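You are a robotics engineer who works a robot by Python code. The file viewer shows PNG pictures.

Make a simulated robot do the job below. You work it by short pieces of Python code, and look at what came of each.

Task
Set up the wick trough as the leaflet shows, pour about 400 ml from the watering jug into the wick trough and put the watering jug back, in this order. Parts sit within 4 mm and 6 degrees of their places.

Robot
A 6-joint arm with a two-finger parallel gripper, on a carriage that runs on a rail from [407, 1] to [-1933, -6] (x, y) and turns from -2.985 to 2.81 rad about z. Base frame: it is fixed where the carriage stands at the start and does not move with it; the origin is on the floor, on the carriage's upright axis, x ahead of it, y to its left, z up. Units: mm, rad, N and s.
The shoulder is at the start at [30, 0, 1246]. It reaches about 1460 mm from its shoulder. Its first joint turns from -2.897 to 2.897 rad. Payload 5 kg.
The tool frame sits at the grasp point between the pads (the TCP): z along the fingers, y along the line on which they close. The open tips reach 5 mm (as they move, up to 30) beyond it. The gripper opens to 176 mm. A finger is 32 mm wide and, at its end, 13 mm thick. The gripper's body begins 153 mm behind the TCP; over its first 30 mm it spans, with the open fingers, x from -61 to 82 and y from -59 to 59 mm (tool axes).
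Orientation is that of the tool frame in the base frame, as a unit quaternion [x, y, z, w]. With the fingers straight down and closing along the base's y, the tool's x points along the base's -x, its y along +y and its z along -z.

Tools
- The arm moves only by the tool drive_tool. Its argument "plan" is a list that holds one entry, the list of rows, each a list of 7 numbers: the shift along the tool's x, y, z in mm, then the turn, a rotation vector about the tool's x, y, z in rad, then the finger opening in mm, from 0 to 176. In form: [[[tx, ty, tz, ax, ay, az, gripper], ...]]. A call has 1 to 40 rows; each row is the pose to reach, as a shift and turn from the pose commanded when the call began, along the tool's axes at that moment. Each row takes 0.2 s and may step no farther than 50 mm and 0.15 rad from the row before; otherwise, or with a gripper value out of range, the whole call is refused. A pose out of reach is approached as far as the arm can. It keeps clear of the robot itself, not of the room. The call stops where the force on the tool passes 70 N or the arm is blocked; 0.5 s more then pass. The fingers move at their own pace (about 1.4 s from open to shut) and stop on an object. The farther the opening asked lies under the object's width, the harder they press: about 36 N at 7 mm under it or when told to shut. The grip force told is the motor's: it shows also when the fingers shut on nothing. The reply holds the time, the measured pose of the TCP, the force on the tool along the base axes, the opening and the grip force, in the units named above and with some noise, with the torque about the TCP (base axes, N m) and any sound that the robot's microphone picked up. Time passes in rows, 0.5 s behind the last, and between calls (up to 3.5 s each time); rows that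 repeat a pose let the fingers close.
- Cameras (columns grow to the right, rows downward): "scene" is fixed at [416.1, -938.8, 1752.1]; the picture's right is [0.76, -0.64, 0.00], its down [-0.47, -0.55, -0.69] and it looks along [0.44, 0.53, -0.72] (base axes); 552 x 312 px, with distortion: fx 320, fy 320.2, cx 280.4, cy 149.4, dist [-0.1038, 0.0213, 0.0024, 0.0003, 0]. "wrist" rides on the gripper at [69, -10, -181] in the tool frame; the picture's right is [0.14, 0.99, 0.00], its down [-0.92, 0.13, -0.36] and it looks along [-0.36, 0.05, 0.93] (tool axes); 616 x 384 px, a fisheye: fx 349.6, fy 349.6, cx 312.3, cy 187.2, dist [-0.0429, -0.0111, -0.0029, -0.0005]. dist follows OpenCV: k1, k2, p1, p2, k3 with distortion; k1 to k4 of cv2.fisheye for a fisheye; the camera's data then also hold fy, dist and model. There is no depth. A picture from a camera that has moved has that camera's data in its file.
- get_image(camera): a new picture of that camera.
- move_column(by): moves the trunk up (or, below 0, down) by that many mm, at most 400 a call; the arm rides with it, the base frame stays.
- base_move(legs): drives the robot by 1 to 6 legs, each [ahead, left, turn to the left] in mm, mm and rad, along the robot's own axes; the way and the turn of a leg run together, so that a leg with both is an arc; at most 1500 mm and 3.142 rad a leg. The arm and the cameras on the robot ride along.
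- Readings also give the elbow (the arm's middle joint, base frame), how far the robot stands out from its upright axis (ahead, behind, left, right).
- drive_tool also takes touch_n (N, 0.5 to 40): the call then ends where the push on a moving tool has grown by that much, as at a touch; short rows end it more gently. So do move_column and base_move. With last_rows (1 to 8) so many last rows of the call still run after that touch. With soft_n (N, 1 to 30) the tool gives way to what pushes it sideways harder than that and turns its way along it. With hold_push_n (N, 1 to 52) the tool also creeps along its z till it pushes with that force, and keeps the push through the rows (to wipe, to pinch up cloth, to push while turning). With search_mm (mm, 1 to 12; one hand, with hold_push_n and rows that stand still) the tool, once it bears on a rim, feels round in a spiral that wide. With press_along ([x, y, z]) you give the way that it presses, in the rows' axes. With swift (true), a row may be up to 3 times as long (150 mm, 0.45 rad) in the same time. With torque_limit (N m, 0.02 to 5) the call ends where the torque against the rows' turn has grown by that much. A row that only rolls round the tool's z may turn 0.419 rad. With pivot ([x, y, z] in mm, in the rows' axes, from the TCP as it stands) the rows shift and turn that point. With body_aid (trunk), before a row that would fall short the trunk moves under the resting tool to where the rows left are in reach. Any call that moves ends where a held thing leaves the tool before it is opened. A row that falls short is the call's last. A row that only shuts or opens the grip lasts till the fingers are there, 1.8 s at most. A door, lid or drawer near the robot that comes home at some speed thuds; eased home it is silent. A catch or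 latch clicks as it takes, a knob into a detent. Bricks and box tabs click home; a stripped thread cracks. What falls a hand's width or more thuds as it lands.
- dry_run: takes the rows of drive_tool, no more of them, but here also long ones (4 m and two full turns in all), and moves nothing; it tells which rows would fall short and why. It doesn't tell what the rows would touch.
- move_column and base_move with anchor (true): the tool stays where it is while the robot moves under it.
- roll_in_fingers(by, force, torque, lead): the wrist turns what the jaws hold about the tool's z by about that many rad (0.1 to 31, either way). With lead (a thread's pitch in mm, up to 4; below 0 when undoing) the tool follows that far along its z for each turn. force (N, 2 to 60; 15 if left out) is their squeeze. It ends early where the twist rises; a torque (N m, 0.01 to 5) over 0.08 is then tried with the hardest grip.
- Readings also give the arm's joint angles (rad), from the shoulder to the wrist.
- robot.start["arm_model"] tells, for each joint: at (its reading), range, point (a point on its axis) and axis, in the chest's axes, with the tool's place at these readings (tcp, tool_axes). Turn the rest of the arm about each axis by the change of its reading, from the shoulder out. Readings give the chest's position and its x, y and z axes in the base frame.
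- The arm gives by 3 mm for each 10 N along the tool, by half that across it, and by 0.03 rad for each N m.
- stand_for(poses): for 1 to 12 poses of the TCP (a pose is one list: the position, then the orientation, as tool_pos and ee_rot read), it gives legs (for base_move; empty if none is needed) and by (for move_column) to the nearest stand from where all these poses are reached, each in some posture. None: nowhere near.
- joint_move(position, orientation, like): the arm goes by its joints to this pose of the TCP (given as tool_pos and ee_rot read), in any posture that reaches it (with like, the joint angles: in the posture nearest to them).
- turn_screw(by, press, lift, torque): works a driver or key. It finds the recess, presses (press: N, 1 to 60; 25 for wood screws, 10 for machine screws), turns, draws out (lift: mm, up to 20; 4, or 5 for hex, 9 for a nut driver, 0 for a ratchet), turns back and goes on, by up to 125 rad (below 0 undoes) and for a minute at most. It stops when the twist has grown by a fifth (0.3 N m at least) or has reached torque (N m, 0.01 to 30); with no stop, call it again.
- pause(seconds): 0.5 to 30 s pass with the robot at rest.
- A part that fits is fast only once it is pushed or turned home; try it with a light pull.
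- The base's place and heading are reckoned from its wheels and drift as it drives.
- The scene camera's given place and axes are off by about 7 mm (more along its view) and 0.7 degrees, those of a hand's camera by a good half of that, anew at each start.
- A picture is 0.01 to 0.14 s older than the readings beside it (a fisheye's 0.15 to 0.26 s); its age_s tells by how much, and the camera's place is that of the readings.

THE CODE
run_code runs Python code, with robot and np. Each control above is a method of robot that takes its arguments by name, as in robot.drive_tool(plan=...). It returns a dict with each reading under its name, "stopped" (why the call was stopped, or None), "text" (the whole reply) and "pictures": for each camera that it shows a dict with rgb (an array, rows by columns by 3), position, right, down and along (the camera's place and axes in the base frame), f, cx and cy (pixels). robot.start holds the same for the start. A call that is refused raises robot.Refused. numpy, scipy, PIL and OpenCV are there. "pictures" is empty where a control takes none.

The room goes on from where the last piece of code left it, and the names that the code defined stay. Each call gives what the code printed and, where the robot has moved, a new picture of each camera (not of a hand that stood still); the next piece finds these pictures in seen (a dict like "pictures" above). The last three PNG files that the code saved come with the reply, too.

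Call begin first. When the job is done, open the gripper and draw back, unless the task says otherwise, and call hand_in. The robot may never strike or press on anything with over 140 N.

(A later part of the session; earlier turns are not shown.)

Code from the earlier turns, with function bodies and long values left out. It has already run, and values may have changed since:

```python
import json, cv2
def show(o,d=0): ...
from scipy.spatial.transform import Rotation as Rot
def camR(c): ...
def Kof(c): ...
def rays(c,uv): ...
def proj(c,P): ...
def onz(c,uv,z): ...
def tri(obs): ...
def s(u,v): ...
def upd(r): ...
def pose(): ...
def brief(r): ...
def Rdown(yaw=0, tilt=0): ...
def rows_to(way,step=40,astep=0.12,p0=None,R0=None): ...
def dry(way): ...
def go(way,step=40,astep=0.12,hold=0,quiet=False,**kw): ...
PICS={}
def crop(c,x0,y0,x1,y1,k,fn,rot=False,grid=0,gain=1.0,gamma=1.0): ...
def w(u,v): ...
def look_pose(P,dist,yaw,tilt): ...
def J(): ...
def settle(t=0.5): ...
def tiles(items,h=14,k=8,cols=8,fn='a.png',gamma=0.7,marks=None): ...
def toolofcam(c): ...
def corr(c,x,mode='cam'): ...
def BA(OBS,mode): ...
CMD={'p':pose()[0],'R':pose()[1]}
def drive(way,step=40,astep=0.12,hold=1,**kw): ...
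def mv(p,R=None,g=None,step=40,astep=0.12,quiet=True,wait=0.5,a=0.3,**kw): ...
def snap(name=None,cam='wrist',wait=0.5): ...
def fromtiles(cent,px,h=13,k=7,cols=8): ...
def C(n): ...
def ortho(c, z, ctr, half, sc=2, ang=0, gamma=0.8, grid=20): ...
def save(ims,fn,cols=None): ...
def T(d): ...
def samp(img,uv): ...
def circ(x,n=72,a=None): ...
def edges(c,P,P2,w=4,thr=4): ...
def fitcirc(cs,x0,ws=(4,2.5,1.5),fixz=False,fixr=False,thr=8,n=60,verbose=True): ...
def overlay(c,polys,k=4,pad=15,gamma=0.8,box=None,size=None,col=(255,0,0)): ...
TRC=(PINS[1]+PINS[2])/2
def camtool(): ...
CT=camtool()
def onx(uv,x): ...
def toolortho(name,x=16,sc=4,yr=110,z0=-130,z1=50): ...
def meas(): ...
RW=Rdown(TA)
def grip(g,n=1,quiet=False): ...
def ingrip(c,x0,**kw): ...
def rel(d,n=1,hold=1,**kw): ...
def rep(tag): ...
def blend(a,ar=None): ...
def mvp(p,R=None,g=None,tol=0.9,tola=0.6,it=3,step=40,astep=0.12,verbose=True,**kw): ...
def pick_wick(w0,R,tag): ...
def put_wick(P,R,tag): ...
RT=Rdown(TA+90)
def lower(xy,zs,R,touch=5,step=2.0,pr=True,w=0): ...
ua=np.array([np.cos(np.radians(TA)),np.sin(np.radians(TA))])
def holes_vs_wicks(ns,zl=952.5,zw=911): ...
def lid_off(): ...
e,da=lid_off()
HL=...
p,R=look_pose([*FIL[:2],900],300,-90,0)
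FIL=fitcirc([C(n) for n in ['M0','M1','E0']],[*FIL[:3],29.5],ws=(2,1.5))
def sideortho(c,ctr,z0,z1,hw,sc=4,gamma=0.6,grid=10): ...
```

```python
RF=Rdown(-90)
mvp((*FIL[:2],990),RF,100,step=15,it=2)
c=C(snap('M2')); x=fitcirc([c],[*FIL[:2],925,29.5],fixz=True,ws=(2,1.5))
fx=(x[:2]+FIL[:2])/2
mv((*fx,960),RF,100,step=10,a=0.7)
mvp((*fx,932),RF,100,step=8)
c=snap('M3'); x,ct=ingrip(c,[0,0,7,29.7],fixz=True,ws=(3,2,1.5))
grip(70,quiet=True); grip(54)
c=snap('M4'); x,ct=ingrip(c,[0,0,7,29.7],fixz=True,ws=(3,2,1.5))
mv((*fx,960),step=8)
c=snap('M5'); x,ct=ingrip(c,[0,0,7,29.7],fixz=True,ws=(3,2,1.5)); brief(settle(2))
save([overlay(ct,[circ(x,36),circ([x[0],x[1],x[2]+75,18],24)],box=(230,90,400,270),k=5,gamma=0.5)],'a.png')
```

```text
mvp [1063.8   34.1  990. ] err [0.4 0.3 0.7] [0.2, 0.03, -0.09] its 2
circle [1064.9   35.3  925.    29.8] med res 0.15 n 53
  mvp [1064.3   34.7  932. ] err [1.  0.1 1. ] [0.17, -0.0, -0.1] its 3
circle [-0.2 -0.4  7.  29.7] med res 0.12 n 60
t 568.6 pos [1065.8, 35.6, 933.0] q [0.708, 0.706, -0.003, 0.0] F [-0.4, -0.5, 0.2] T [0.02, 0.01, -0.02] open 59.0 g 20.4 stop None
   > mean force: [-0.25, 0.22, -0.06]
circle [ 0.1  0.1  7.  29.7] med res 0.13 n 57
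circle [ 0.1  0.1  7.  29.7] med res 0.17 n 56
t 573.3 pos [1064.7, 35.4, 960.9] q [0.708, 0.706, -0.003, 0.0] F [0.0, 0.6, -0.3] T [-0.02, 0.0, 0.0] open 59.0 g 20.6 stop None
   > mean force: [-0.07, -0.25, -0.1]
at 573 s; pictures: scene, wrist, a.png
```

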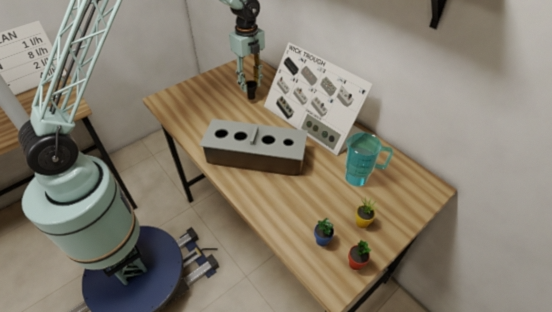

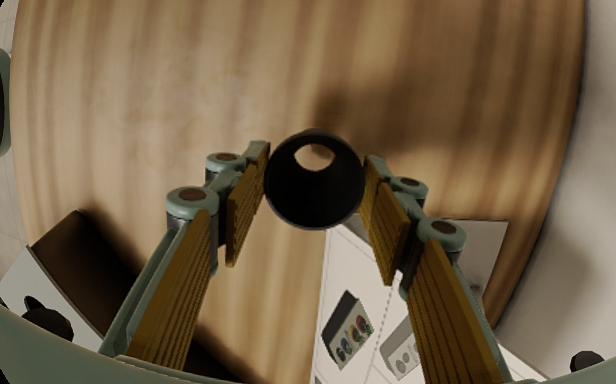

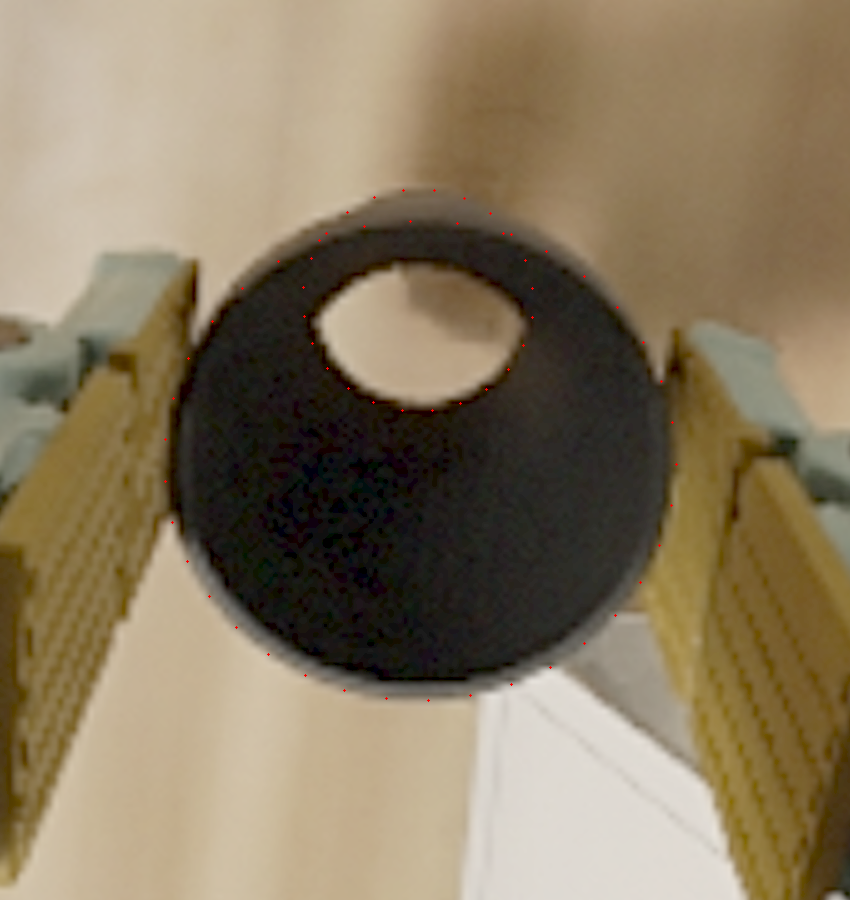

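```python
mv((1020,34,1100),step=25)
hf=HL[3,:2]
mv((*hf,1100),RW,step=30)
mvp((*hf,1060),RW,step=12,it=2)
c=snap('M6'); x,ct=ingrip(c,[0,0,7,29.7],fixz=True,ws=(3,2,1.5))
mvp((*hf,1040),RW,step=6)
r=lower(hf,[1035,1030,1024,1016,1008,1002,997,993,989],RW,touch=4,step=1.5)
c=snap('M7'); x,ct=ingrip(c,[0,0,7,29.7],fixz=True,ws=(3,2,1.5))
```

```text
at [ 954.8 -347.5 1104.2] err [2.  0.2 4.2] [-0.2  0.2  0.2] J [0.483, 0.475, 0.0, 1.691, -0.005, 0.977, 0.403]
  mvp [ 952.8 -347.7 1060. ] err [-0.4  0.   0.7] [-0.13, 0.24, 0.18] its 2
circle [ 0.4  0.2  7.  29.9] med res 0.25 n 51
  mvp [ 952.8 -347.7 1040. ] err [-0.5  0.1 -0.4] [-0.03, -0.41, 0.19] its 2
t 587.3 pos [953.1, -347.1, 1038.3] q [0.426, 0.905, 0.001, 0.004] F [-0.3, 0.1, 0.1] T [-0.04, 0.02, 0.0] open 59.0 g 21.1 stop stopped in row 5: the force on the tool changed by as much as was asked; the commanded pose now lies on the row's line, as far along as the tool got
   > joints allow a turn about the tool's z of: [2.618, -3.316]
   > stopped in row 5: the force on the tool changed by as much as was asked; the commanded pose now lies on the row's line, as far along as the tool got
  z 1035 pos [ 952.7 -347.9 1038.3] F [-0.36, -0.17, 0.57] T [0.02, 0.0, -0.03] stop True
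circle [ 0.4  0.2  7.  30. ] med res 0.28 n 51
at 589 s; pictures: scene, wrist
```

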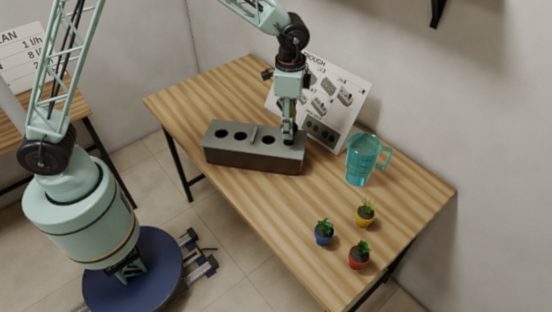

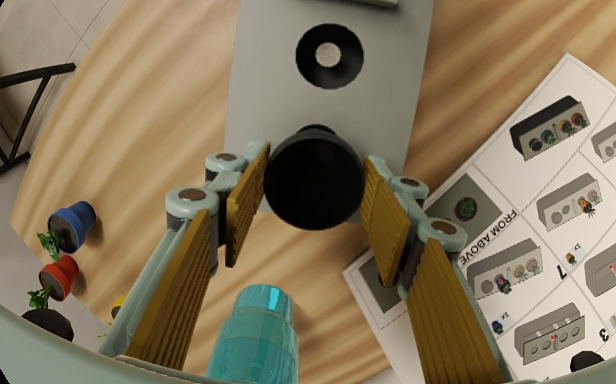

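```python
cc=C('M7'); print(cc['tool'][0])
xb=fitcirc([cc],[*HL[2,:2],954,25.6],fixz=True,ws=(3,2,1.5)); print(xb[:2]-HL[2,:2])
ct=dict(CT);ct['rgb']=cc['rgb']
save([overlay(cc,[circ([*hf,954,19.3],48)],box=(280,110,350,150),k=14,gamma=0.4),overlay(ct,[circ([0,0,83,18],48)],box=(280,110,350,150),k=14,gamma=0.4)],'a.png',1)
cc=C('M6');ct=dict(CT);ct['rgb']=cc['rgb']
save([overlay(cc,[circ([*hf,954,19.3],48)],box=(280,110,350,180),k=10,gamma=0.4),overlay(ct,[circ([0,0,83,18],48)],box=(280,110,350,180),k=10,gamma=0.4)],'b.png',2)
```

```text
[ 953.1 -347.1 1038.3]
circle [ 907.1 -289.5  954.    25.6] med res 0.08 n 62
[0.7 1.2]
at 589 s; pictures: a.png, b.png
```

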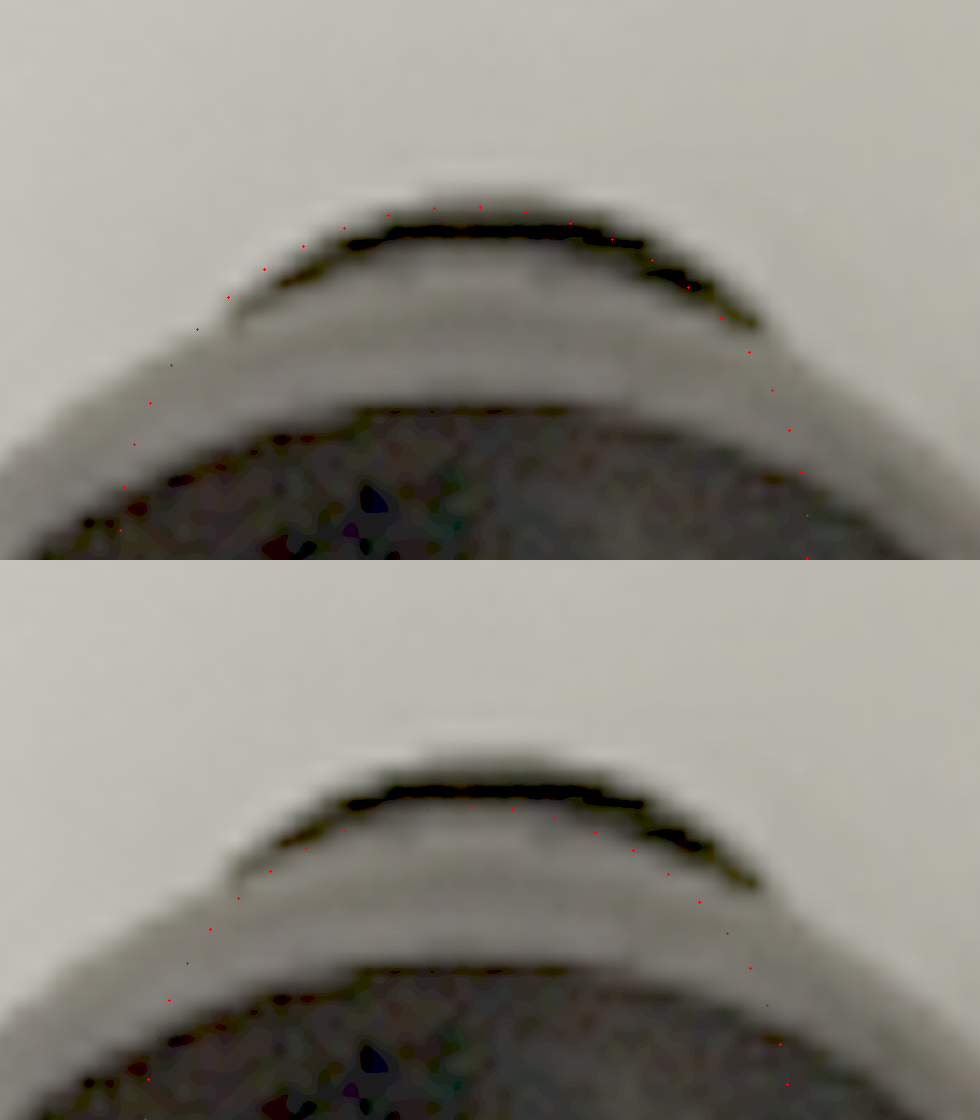

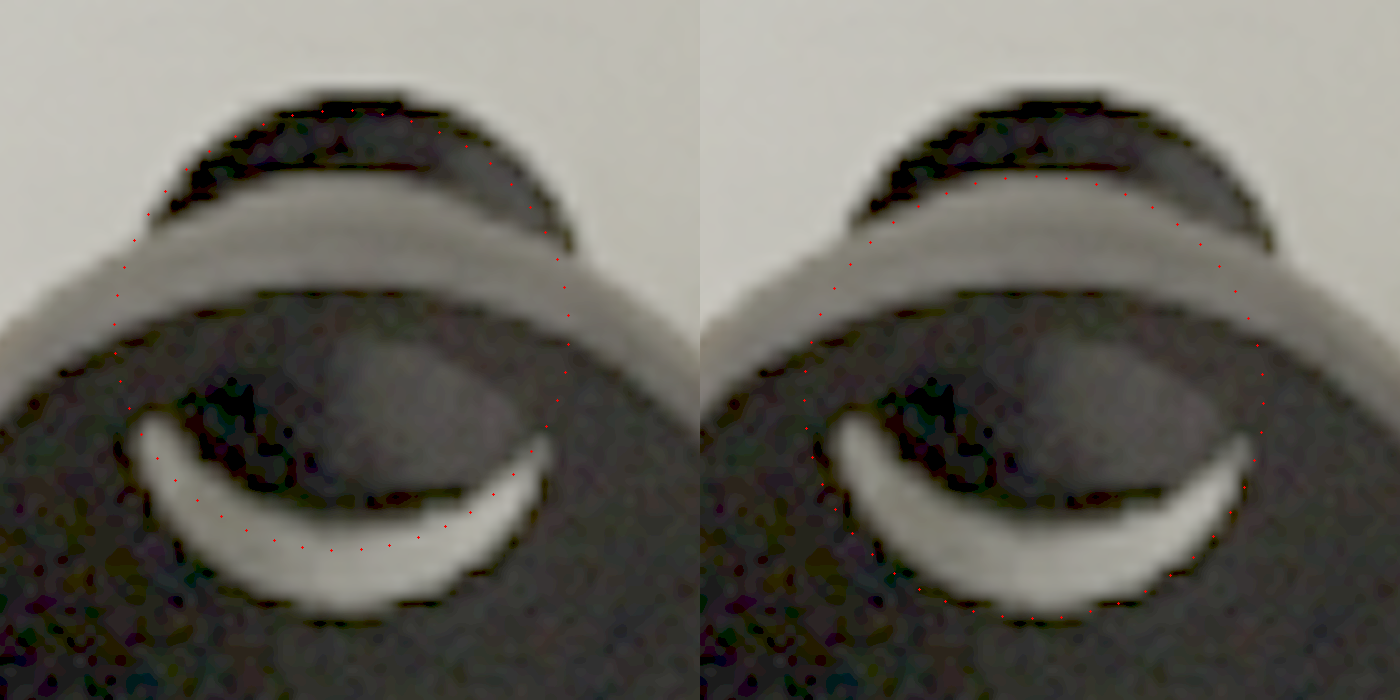

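```python
hf2=np.array([953.2,-346.4])
mvp((*hf2,1040.5),RW,step=2,tol=0.7)
c=snap('M8')
r=lower(hf2,[1036,1031,1024,1016,1008,1002,997,993,989],RW,touch=4,step=1.5)
c=snap('M9'); x,ct=ingrip(c,[0,0,7,29.7],fixz=True,ws=(3,2,1.5))
save([overlay(C(n),[circ([*hf2,954,19.3],48)],box=(280,110,350,150),k=10,gamma=0.4) for n in ['M8','M9']],'a.png',2)
```

```text
mvp [ 953.2 -346.4 1040.5] err [ 0.1 -0.3 -0.4] [0.19, -0.04, 0.17] its 2
t 593.3 pos [953.9, -345.7, 1037.0] q [0.426, 0.905, 0.002, 0.0] F [-0.5, 0.0, -0.2] T [0.04, 0.0, 0.0] open 59.0 g 20.6 stop stopped in row 3: the force on the tool changed by as much as was asked; the commanded pose now lies on the row's line, as far along as the tool got
   > joints allow a turn about the tool's z of: [2.618, -3.316]
   > stopped in row 3: the force on the tool changed by as much as was asked; the commanded pose now lies on the row's line, as far along as the tool got
  z 1036 pos [ 954.1 -345.7 1037. ] F [0.02, -0.14, 0.28] T [0.02, -0.02, -0.02] stop True
circle [ 0.5  0.1  7.  30. ] med res 0.29 n 55
at 595 s; pictures: scene, wrist, a.png
```

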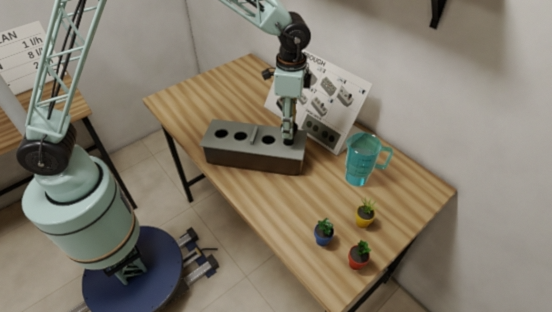

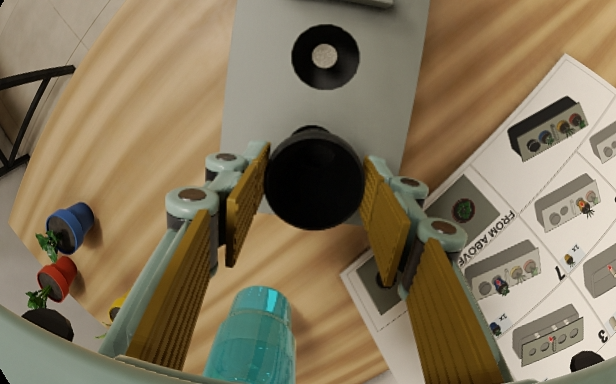

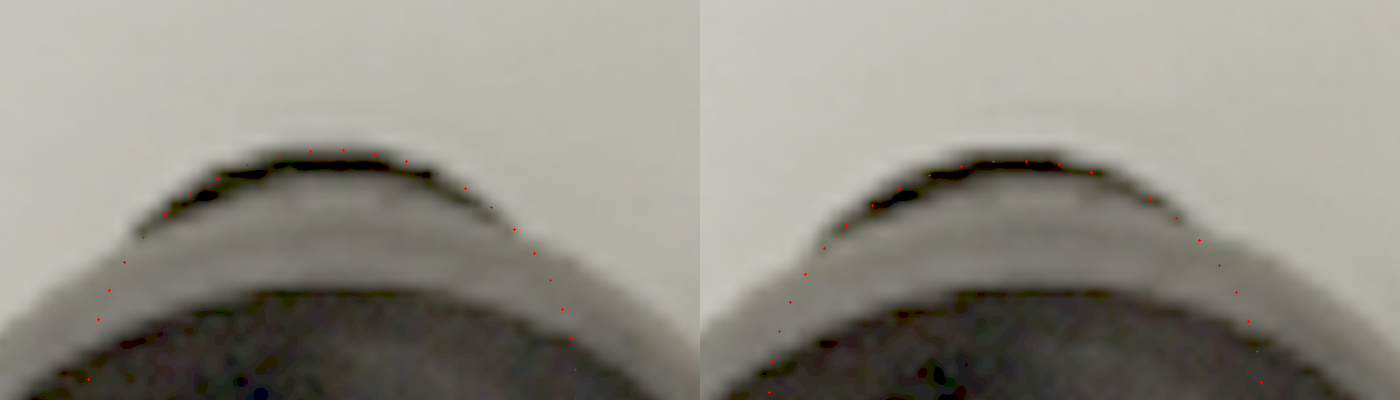

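```python
hf2=np.array([952.4,-345.7])
mvp((*hf2,1039.5),RW,step=2,tol=0.6,it=4)
c=snap('M8')
r=lower(hf2,[1035,1031,1024,1016,1008,1002,997,993,989],RW,touch=4,step=1.5)
c=snap('M9'); x,ct=ingrip(c,[0,0,7,29.7],fixz=True,ws=(3,2,1.5))
save([overlay(C(n),[circ([*hf2,954,19.3],48)],box=(280,110,350,150),k=10,gamma=0.4) for n in ['M8','M9']],'a.png',2)
```

```text
mvp [ 952.4 -345.7 1039.5] err [ 1.5 -0.4  0.2] [-0.48, -0.13, 0.23] its 4
  z 1035 pos [ 951.9 -345.4 1033.6] F [-0.06, -0.04, -0.31] T [0.01, -0.01, 0.0] stop False
  z 1031 pos [ 952.5 -345.3 1031.5] F [0.05, -0.09, -0.09] T [-0.01, 0.02, 0.01] stop False
  z 1024 pos [ 952.5 -346.  1023.7] F [-0.37, 0.2, 0.21] T [-0.01, 0.01, -0.04] stop False
  z 1016 pos [ 951.  -345.4 1015.9] F [0.2, -0.43, -0.15] T [-0.02, -0.04, -0.02] stop False
  z 1008 pos [ 954.1 -346.5 1009.4] F [-0.08, 0.22, 0.03] T [0.03, 0.0, 0.03] stop False
  z 1002 pos [ 952.  -345.5 1001.7] F [0.15, -0.06, -0.35] T [0.0, -0.01, -0.03] stop False
  z 997 pos [ 952.  -345.3  997.4] F [1.28, 0.19, 2.39] T [-0.17, 0.15, -0.02] stop False
t 617.8 pos [951.9, -345.6, 997.1] q [0.427, 0.904, -0.001, -0.001] F [1.1, 1.0, 0.2] T [-0.03, 0.02, 0.01] open 59.0 g 20.5 stop stopped in row 2: the force on the tool changed by as much as was asked; the commanded pose now lies on the row's line, as far along as the tool got
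   > joints allow a turn about the tool's z of: [2.618, -3.316]
   > stopped in row 2: the force on the tool changed by as much as was asked; the commanded pose now lies on the row's line, as far along as the tool got
  z 993 pos [ 951.8 -345.4  997.4] F [-0.37, 0.35, -0.23] T [-0.02, 0.07, 0.0] stop True
circle [ 0.1  0.2  7.  29.9] med res 0.14 n 44
at 620 s; pictures: scene, wrist, a.png
```

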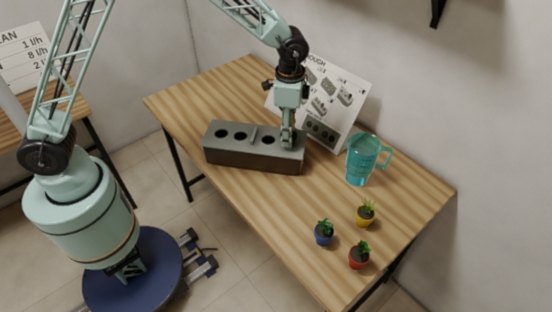

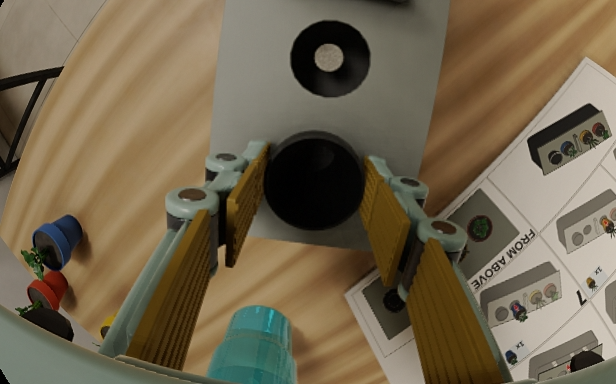

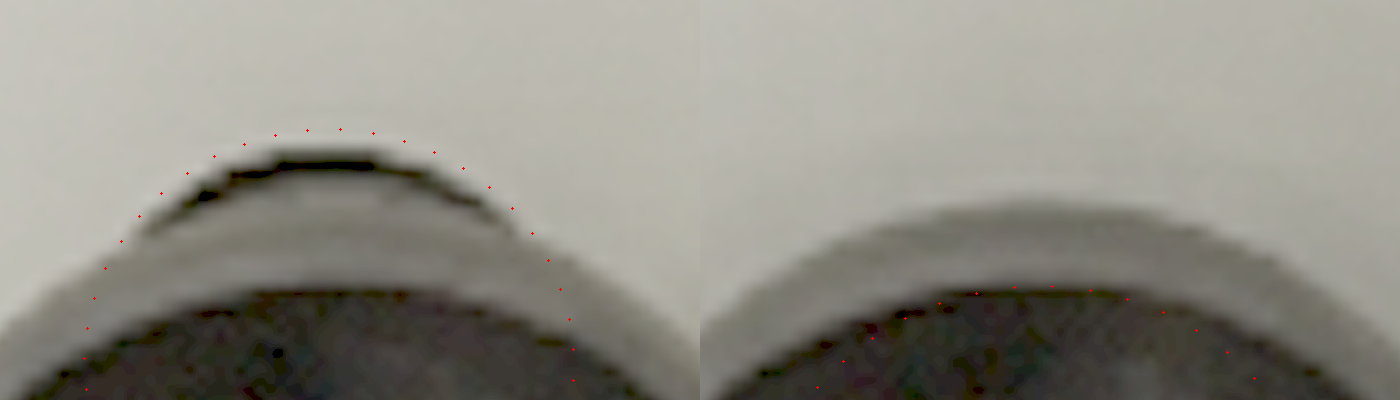

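```python
grip(66,quiet=True); grip(100)
p=CMD['p'].copy(); mv((*p[:2],1040),RW,100,step=10,a=0.5); mv((*p[:2],1130),RW,100)
c=snap('M10')
PC=np.array([850,-730,910.])
mv((820,-560,1150),Rdown(-50),176)
for i,(y,t,d) in enumerate([(-50,0,420),(-110,-10,420),(10,-15,420),(-60,25,400)]):
    p,R=look_pose(PC,d,y,t); print(p); mv(p,R,176); J(); snap('N%d'%i)
save([PICS['N%d'%i]['rgb'] for i in range(4)],'a.png',2)
```

```text
t 622.3 pos [952.2, -344.3, 998.5] q [0.427, 0.904, -0.001, -0.001] F [0.1, -0.1, 0.3] T [0.02, -0.01, -0.02] open 99.6 g 0.1 stop None
   > mean force: [0.09, 0.36, -0.06]
  at [ 816.4 -559.2 1150.7] err [-3.6  0.8  0.7] [ 0.2 -0.2 -0.3] J [0.819, 0.469, 0.0, 1.59, 0.007, 1.082, 0.063]
[ 789.2 -675.2 1120.7]
J [0.937, 0.588, 0.0, 1.442, 0.002, 1.108, -0.056] elbow [525.7, -317.4, 1621.4] chest [256.6, 1.9, 1106.1]
[ 854.2 -685.4 1131.5]
J [0.939, 0.717, 0.0, 1.18, 0.154, 1.344, 0.942] elbow [558.1, -367.8, 1566.8] chest [256.7, 1.9, 1106.1]
[ 828.5 -745.3 1134.5]
J [0.866, 0.791, 0.0, 1.035, -0.229, 1.45, -0.993] elbow [610.4, -373.3, 1530.5] chest [256.7, 1.9, 1106.1]
[ 767.  -606.8 1052.8]
  at [ 768.2 -604.6 1053.5] err [1.2 2.2 0.7] [-0.1 -0.  -0.1] J [0.871, 0.403, 0.0, 2.037, -0.278, 0.283, 0.431]
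J [0.871, 0.403, 0.0, 2.037, -0.278, 0.283, 0.431] elbow [479.1, -224.5, 1687.3] chest [256.7, 1.9, 1106.1]
at 644 s; pictures: scene, wrist, a.png
```

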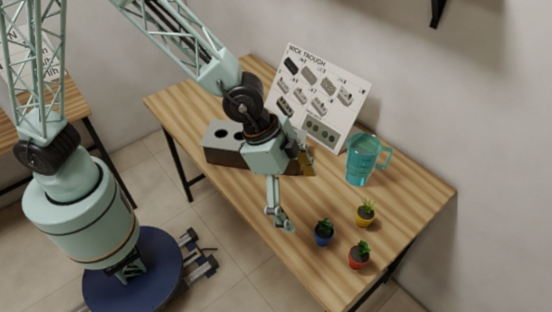

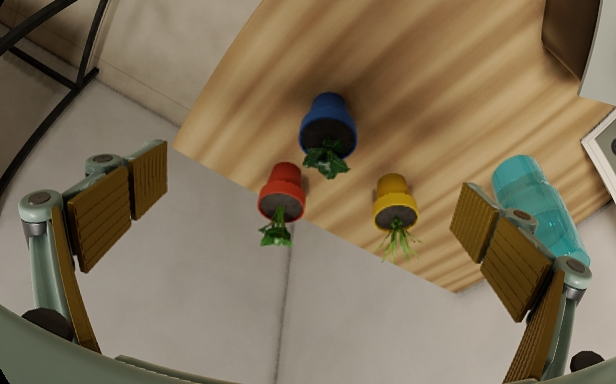

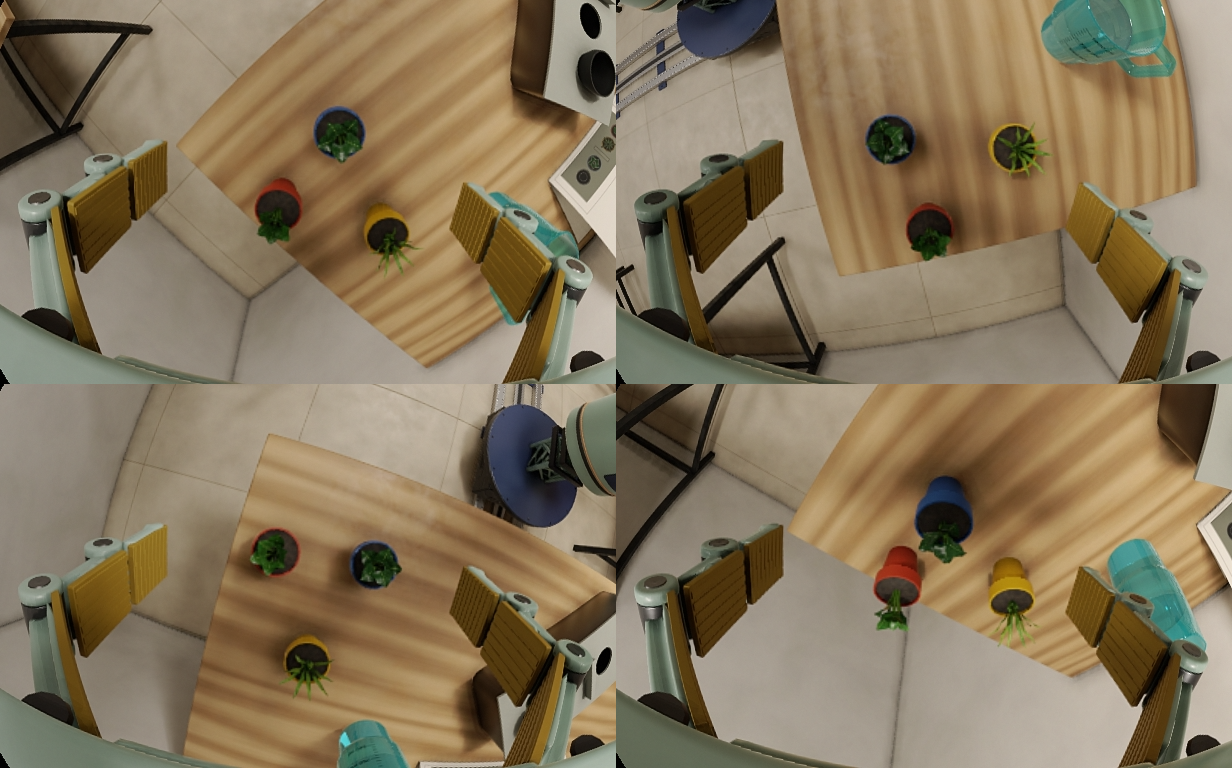

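```python
pp={'blue':{'N0':(340,133),'N1':(274,140),'N2':(374,181),'N3':(328,137)},'red':{'N0':(278,207),'N1':(313,228),'N2':(275,168),'N3':(281,207)},'yel':{'N0':(387,236),'N1':(397,149),'N2':(306,277),'N3':(396,217)}}
POT={}
for k,d in pp.items():
    P,e=T(d); print(k,P)
    POT[k]=fitcirc([C(n) for n in ['N0','N1','N2']],[*P,28.5],ws=(3,2,1.5))
save([overlay(C(n),[circ(POT[k],36)],size=330,pad=20) for k in POT for n in ['N0','N1','N2','N3']],'a.png',4)
save([sideortho(C('N3'),POT[k],820,1000,45,sc=4.5,gamma=0.8) for k in POT],'b.png')
```

```text
blue [ 819.4 -662.5  909. ]
circle [ 819.2 -662.7  915.9   28.1] med res 0.45 n 172
red [ 840.2 -780.2  911. ]
circle [ 839.9 -781.2  915.3   27.6] med res 0.39 n 163
yel [ 962.  -704.2  911. ]
circle [ 962.8 -703.3  911.7   27. ] med res 0.2 n 168
at 644 s; pictures: a.png, b.png
```

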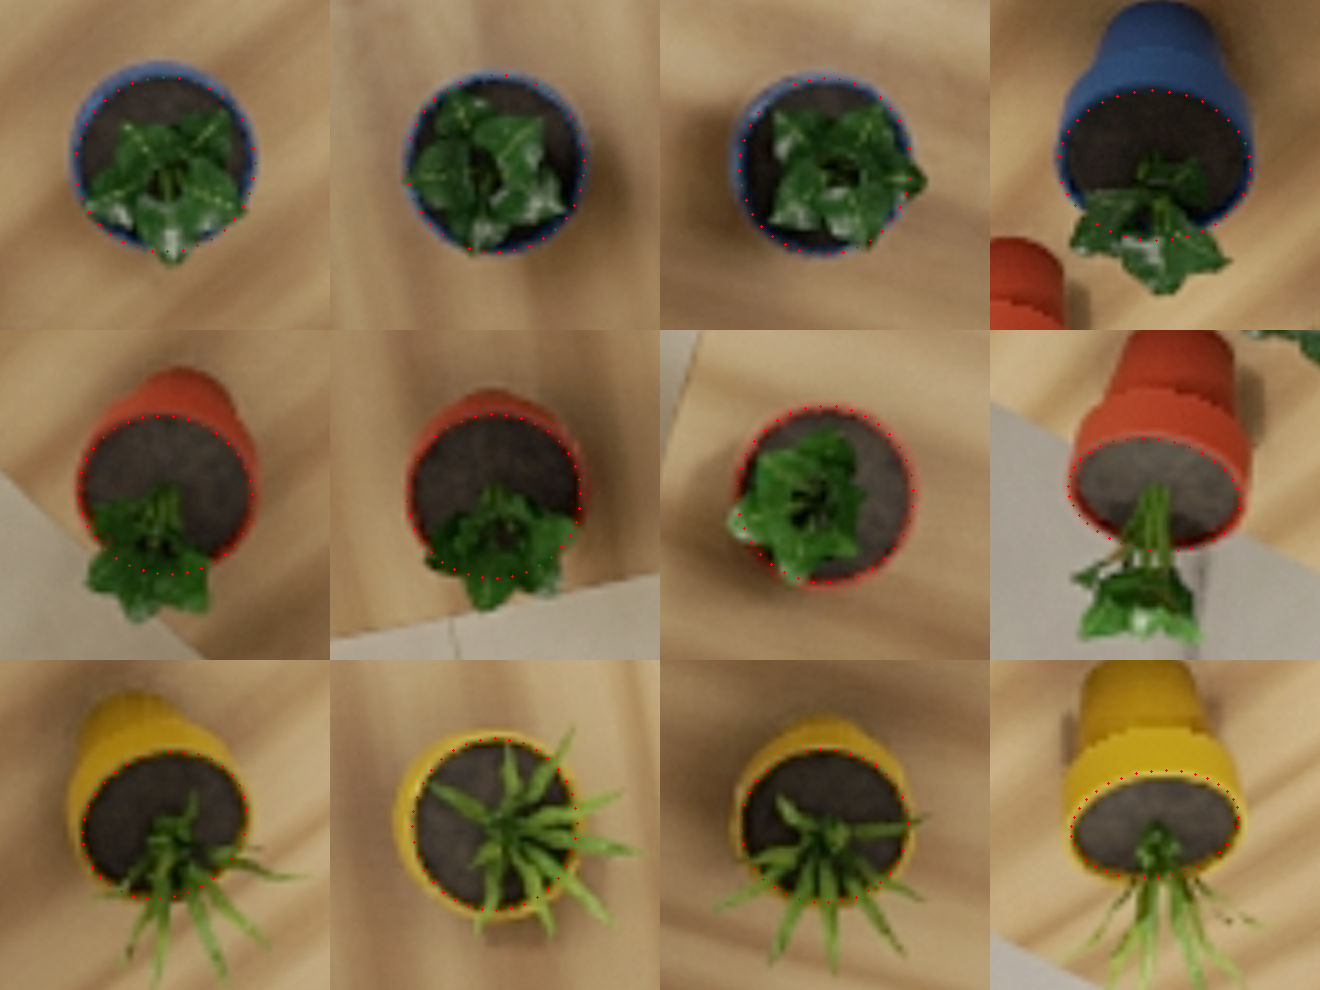

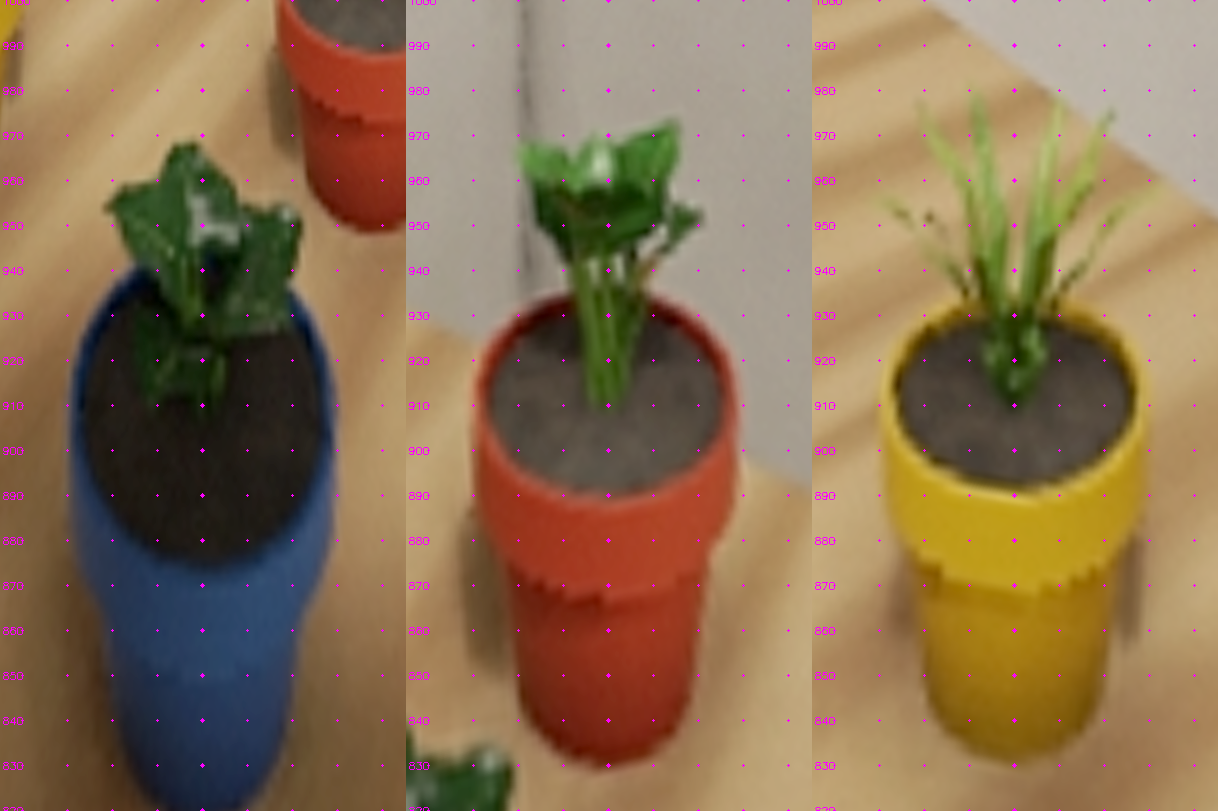

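```python
def pick_pot(k,R):
    P=POT[k]
    mvp((*P[:2],1030),R,104,it=2)
    c=C(snap(k+'1')); x=fitcirc([c],[*P[:2],913,27.3],fixz=True,ws=(3,2,1.5))
    assert np.linalg.norm(x[:2]-P[:2])<4
    w_=(x[:2]+P[:2])/2
    for z in (985,950): mv((*w_,z),R,104,step=12,a=0.7)
    mvp((*w_,928),R,104,step=8,it=2)
    c=snap(k+'2'); x,ct=ingrip(c,[0,0,15,27.3],fixz=True,ws=(4,2,1.5))
    assert np.linalg.norm(x[:2])<4,x
    grip(70,quiet=True); r=grip(53); assert 55<r['opening']<62
    zg=meas()[0][2]
    mv((*w_,955),step=8)
    c=snap(k+'3'); x,ct=ingrip(c,[0,0,15,27.3],fixz=True,ws=(3,2,1.5)); brief(settle(2))
    save([overlay(ct,[circ(x,36),circ([x[0],x[1],zg-850,21],24)],box=(230,90,400,290),k=4,gamma=0.7)],'a.png')
    return w_,x,zg
mv((800,-700,1100),Rdown(-90),104)
w_,xg,zg=pick_pot('red',Rdown(-90)); print(zg)
```

```text
mvp [ 839.9 -781.2 1030. ] err [-0.8 -1.1  0.5] [0.02, -0.02, -0.21] its 2
circle [ 840.6 -782.3  913.    27.3] med res 0.18 n 48
  mvp [ 840.3 -781.8  928. ] err [-0.1  0.3 -0.8] [0.04, -0.09, 0.28] its 2
circle [ 0.1  0.9 15.  27.5] med res 0.16 n 44
t 659.0 pos [839.9, -781.4, 927.6] q [0.707, 0.707, 0.0, 0.0] F [-0.7, -0.4, -0.1] T [0.0, 0.03, -0.01] open 58.8 g 21.0 stop None
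   > mean force: [0.12, 0.04, 0.32]
circle [ 0.7  0.4 15.  27.1] med res 0.17 n 41
t 663.3 pos [839.7, -781.7, 955.5] q [0.707, 0.707, 0.0, 0.0] F [0.2, 0.7, -0.7] T [0.0, -0.02, -0.01] open 58.8 g 20.4 stop None
   > mean force: [0.13, 0.0, -0.95]
927.5003376582974
at 663 s; pictures: scene, wrist, a.png
```

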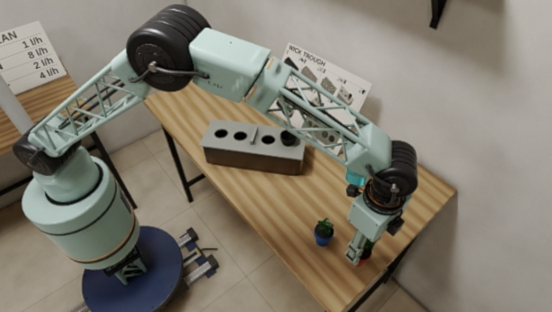

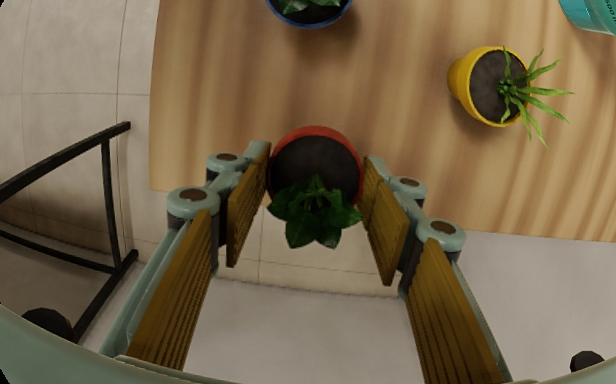

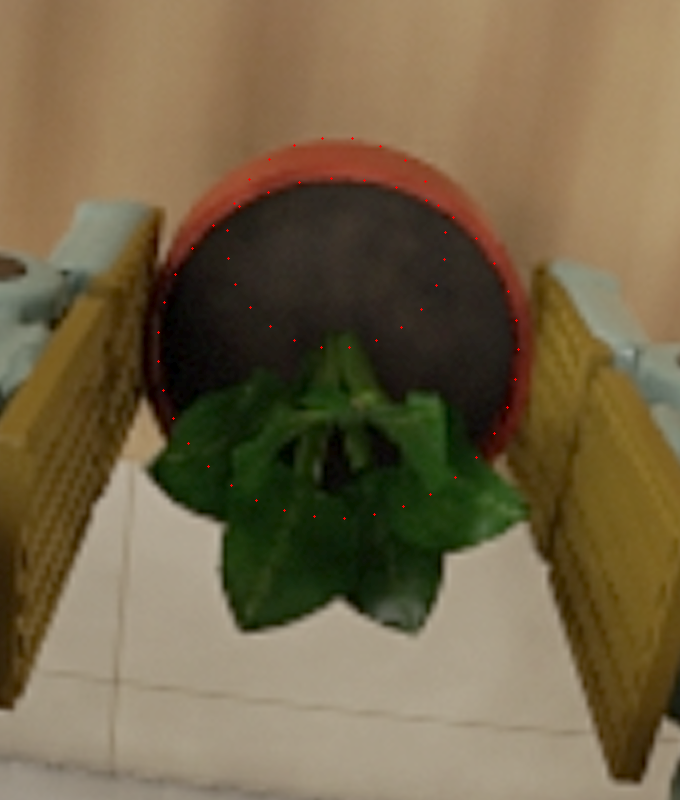

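```python
def put_pot(k,h0,xg,zg,R=None,look=72):
    R=R or RW
    fwd=-R.apply([1,0,0])[:2]
    mv((*(h0[:2]+fwd*look),1110),R,step=30); 
    mvp((*(h0[:2]+fwd*look),1085),R,step=12,it=1)
    c=C(snap(k+'4')); h=fitcirc([c],[*h0[:2],954,25.6],fixz=True,ws=(4,2,1.5))
    assert np.linalg.norm(h[:2]-h0[:2])<4
    x,ct=ingrip(c,[0,0,15,27.3],fixz=True,ws=(3,2,1.5))
    t=0.7*h[:2]+0.3*h0[:2]-R.apply([(x[0]+xg[0])/2,0.2,0])[:2]
    zb=954+(zg-850)
    mv((*t,1085),R,step=20,a=0.7)
    mvp((*t,zb+7),R,step=10)
    r=lower(t,[zb-4,zb-14,zb-24,zb-32,zb-38,zb-43,zb-48],R,touch=4,step=1.5,w=1)
    print('sunk',zb-pose()[0][2]); snap(k+'5')
    return r
mv((*w_,1110),step=25)
r=put_pot('red',HL[0],xg,zg)
```

```text
mvp [ 839.2 -208.1 1085. ] err [-0.3 -0.7 -0.2] [0.11, -0.2, -0.28] its 1
circle [ 794.  -152.   954.    25.5] med res 0.08 n 62
circle [ 0.9  0.2 15.  26.9] med res 0.26 n 39
  at [ 795.6 -154.2 1082.5] err [ 1.4 -1.3 -2.5] [-0.1  0.   0.3] J [0.3, 0.209, 0.0, 2.19, 0.0, 0.74, 0.585]
  mvp [ 794.2 -152.9 1038.5] err [ 0.4  0.1 -1.2] [0.02, -0.05, -0.34] its 3
  z 1027.5003376582974 pos [ 794.8 -151.7 1028.1] F [-0.19, -0.17, -1.01] T [0.0, 0.0, 0.01] stop False
  z 1017.5003376582974 pos [ 794.5 -153.  1019.3] F [-0.17, -0.02, -0.67] T [0.0, 0.0, -0.03] stop False
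  z 1007.5003376582974 pos [ 794.3 -153.7 1007. ] F [-0.04, 0.14, -0.95] T [0.0, -0.01, -0.02] stop False
  z 999.5003376582974 pos [ 793.3 -153.7  999.3] F [0.02, -0.11, -0.76] T [0.0, 0.0, 0.0] stop False
  z 993.5003376582974 pos [ 794.2 -153.8  994.7] F [-0.02, 0.12, -0.71] T [-0.03, 0.0, 0.0] stop False
  z 988.5003376582974 pos [ 794.4 -153.7  988. ] F [0.05, -0.17, -0.98] T [-0.02, -0.02, 0.0] stop False
t 695.8 pos [793.2, -152.0, 987.1] q [0.43, 0.903, 0.0, 0.0] F [-0.9, -0.9, -0.4] T [0.02, -0.01, 0.02] open 58.8 g 21.4 stop stopped in row 3: the force on the tool changed by as much as was asked; the commanded pose now lies on the row's line, as far along as the tool got
   > joints allow a turn about the tool's z of: [2.443, -3.491]
   > stopped in row 3: the force on the tool changed by as much as was asked; the commanded pose now lies on the row's line, as far along as the tool got
  z 983.5003376582974 pos [ 794.1 -152.4  987. ] F [-0.18, 0.15, -0.06] T [0.0, 0.0, 0.0] stop True
sunk 44.40033765829742
at 698 s; pictures: scene, wrist
```

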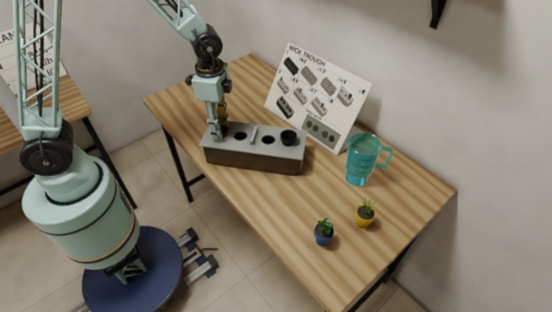

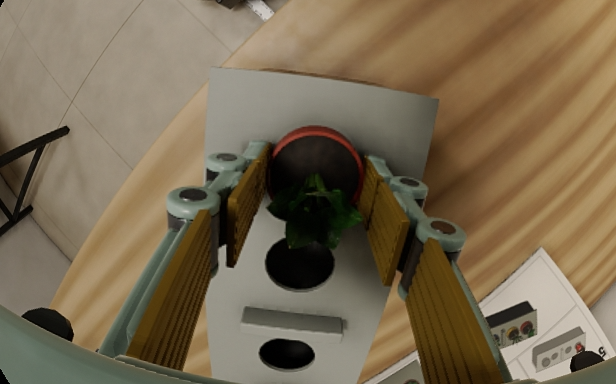

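```python
def release_pot(R=None):
    R=R or RW
    grip(66,quiet=True); grip(104,quiet=True)
    p=CMD['p'].copy(); mv((*p[:2],1030),R,104,step=10,a=0.5); mv((*p[:2],1130),R,104)
release_pot(); snap('red6')
JC=np.array([1080,-571,960.])
mv((900,-450,1170),Rdown(-30),176)
for i,(y,t,d) in enumerate([(-30,20,400),(-90,-5,420),(20,25,400)]):
    p,R=look_pose(JC,d,y,t); print(p); mv(p,R,176); J(); snap('J%d'%i)
save([PICS[n]['rgb'] for n in ['red6','J0','J1','J2']],'a.png',2)
```

```text
at [ 902.2 -452.1 1168.9] err [ 2.2 -2.1 -1.1] [-0.1 -0.2 -0. ] J [0.639, 0.447, 0.0, 1.59, 0.002, 1.103, -0.113]
[ 957.8 -512.4 1115.1]
  at [ 959.4 -512.9 1117.5] err [ 1.6 -0.5  2.4] [ 0.2 -0.1  0.3] J [0.677, 0.456, 0.0, 1.742, 0.098, 0.602, -0.223]
J [0.677, 0.456, 0.0, 1.742, 0.098, 0.602, -0.223] elbow [544.0, -199.1, 1670.2] chest [256.7, 1.9, 1106.1]
[1068.7 -508.6 1176.9]
  at [1068.9 -504.5 1174.6] err [ 0.2  4.1 -2.3] [-0.1  0.2  0.2] J [0.602, 0.754, 0.0, 1.002, 0.07, 1.436, 0.956]
J [0.602, 0.754, 0.0, 1.002, 0.07, 1.436, 0.956] elbow [681.6, -267.5, 1547.7] chest [256.7, 1.9, 1106.1]
[ 944.3 -631.4 1102.8]
J [0.915, 0.649, 0.0, 1.433, 0.501, 0.984, -1.529] elbow [551.0, -337.4, 1596.9] chest [256.6, 1.8, 1106.1]
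at 718 s; pictures: scene, wrist, a.png
```

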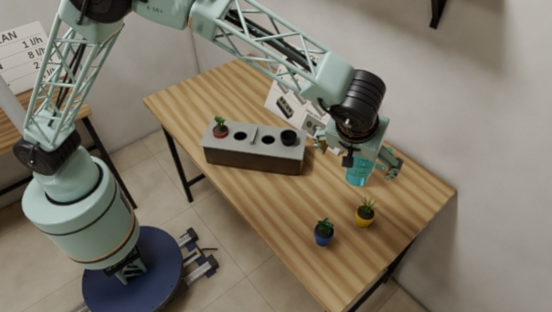

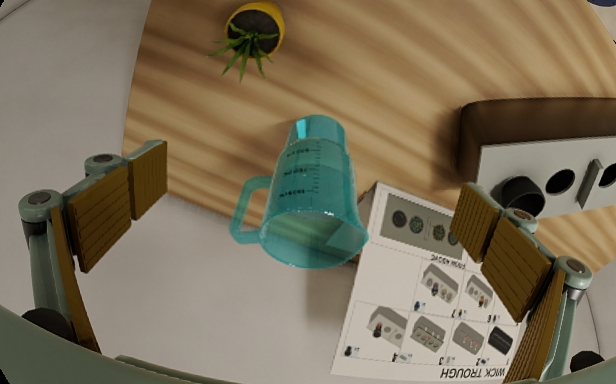

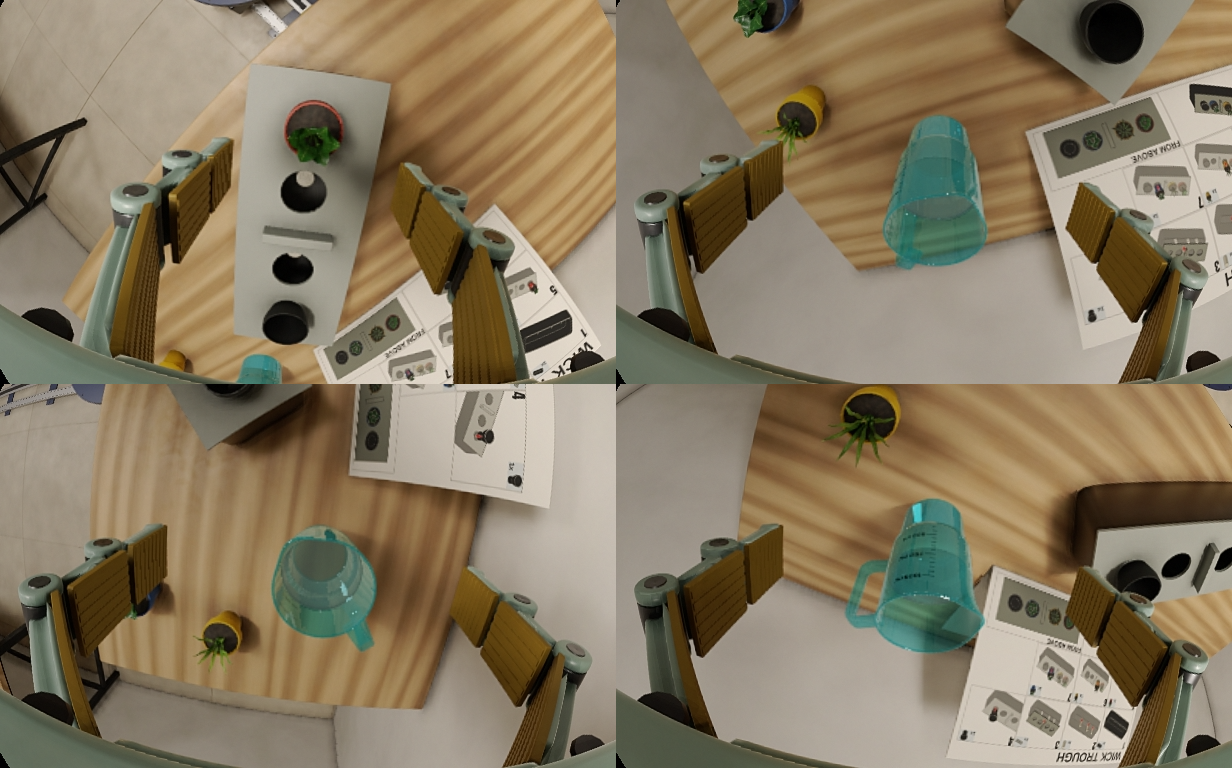

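```python
P,e=T({'J0':(319,233),'J1':(324,205),'J2':(312,240)}); print(P,e)
JR=fitcirc([C(n) for n in ['J0','J1','J2']],[*P,52],ws=(4,2,1.5))
save([overlay(C(n),[circ(JR,48),circ([*JR[:2],850,38],36)],size=660,pad=35,gamma=1) for n in ['J0','J1','J2','N1']],'a.png',2)
save([sideortho(C(n),JR,810,1100,120,sc=3,gamma=1,grid=20) for n in ['J2','N3']],'b.png')
```

```text
[1089.4 -564.  1026. ] [array([ 0.4, -0.3]), array([-0.6, -0.5]), array([-1. ,  0.5])]
circle [1089.7 -564.8 1028.5   53.4] med res 0.24 n 142
at 718 s; pictures: a.png, b.png
```

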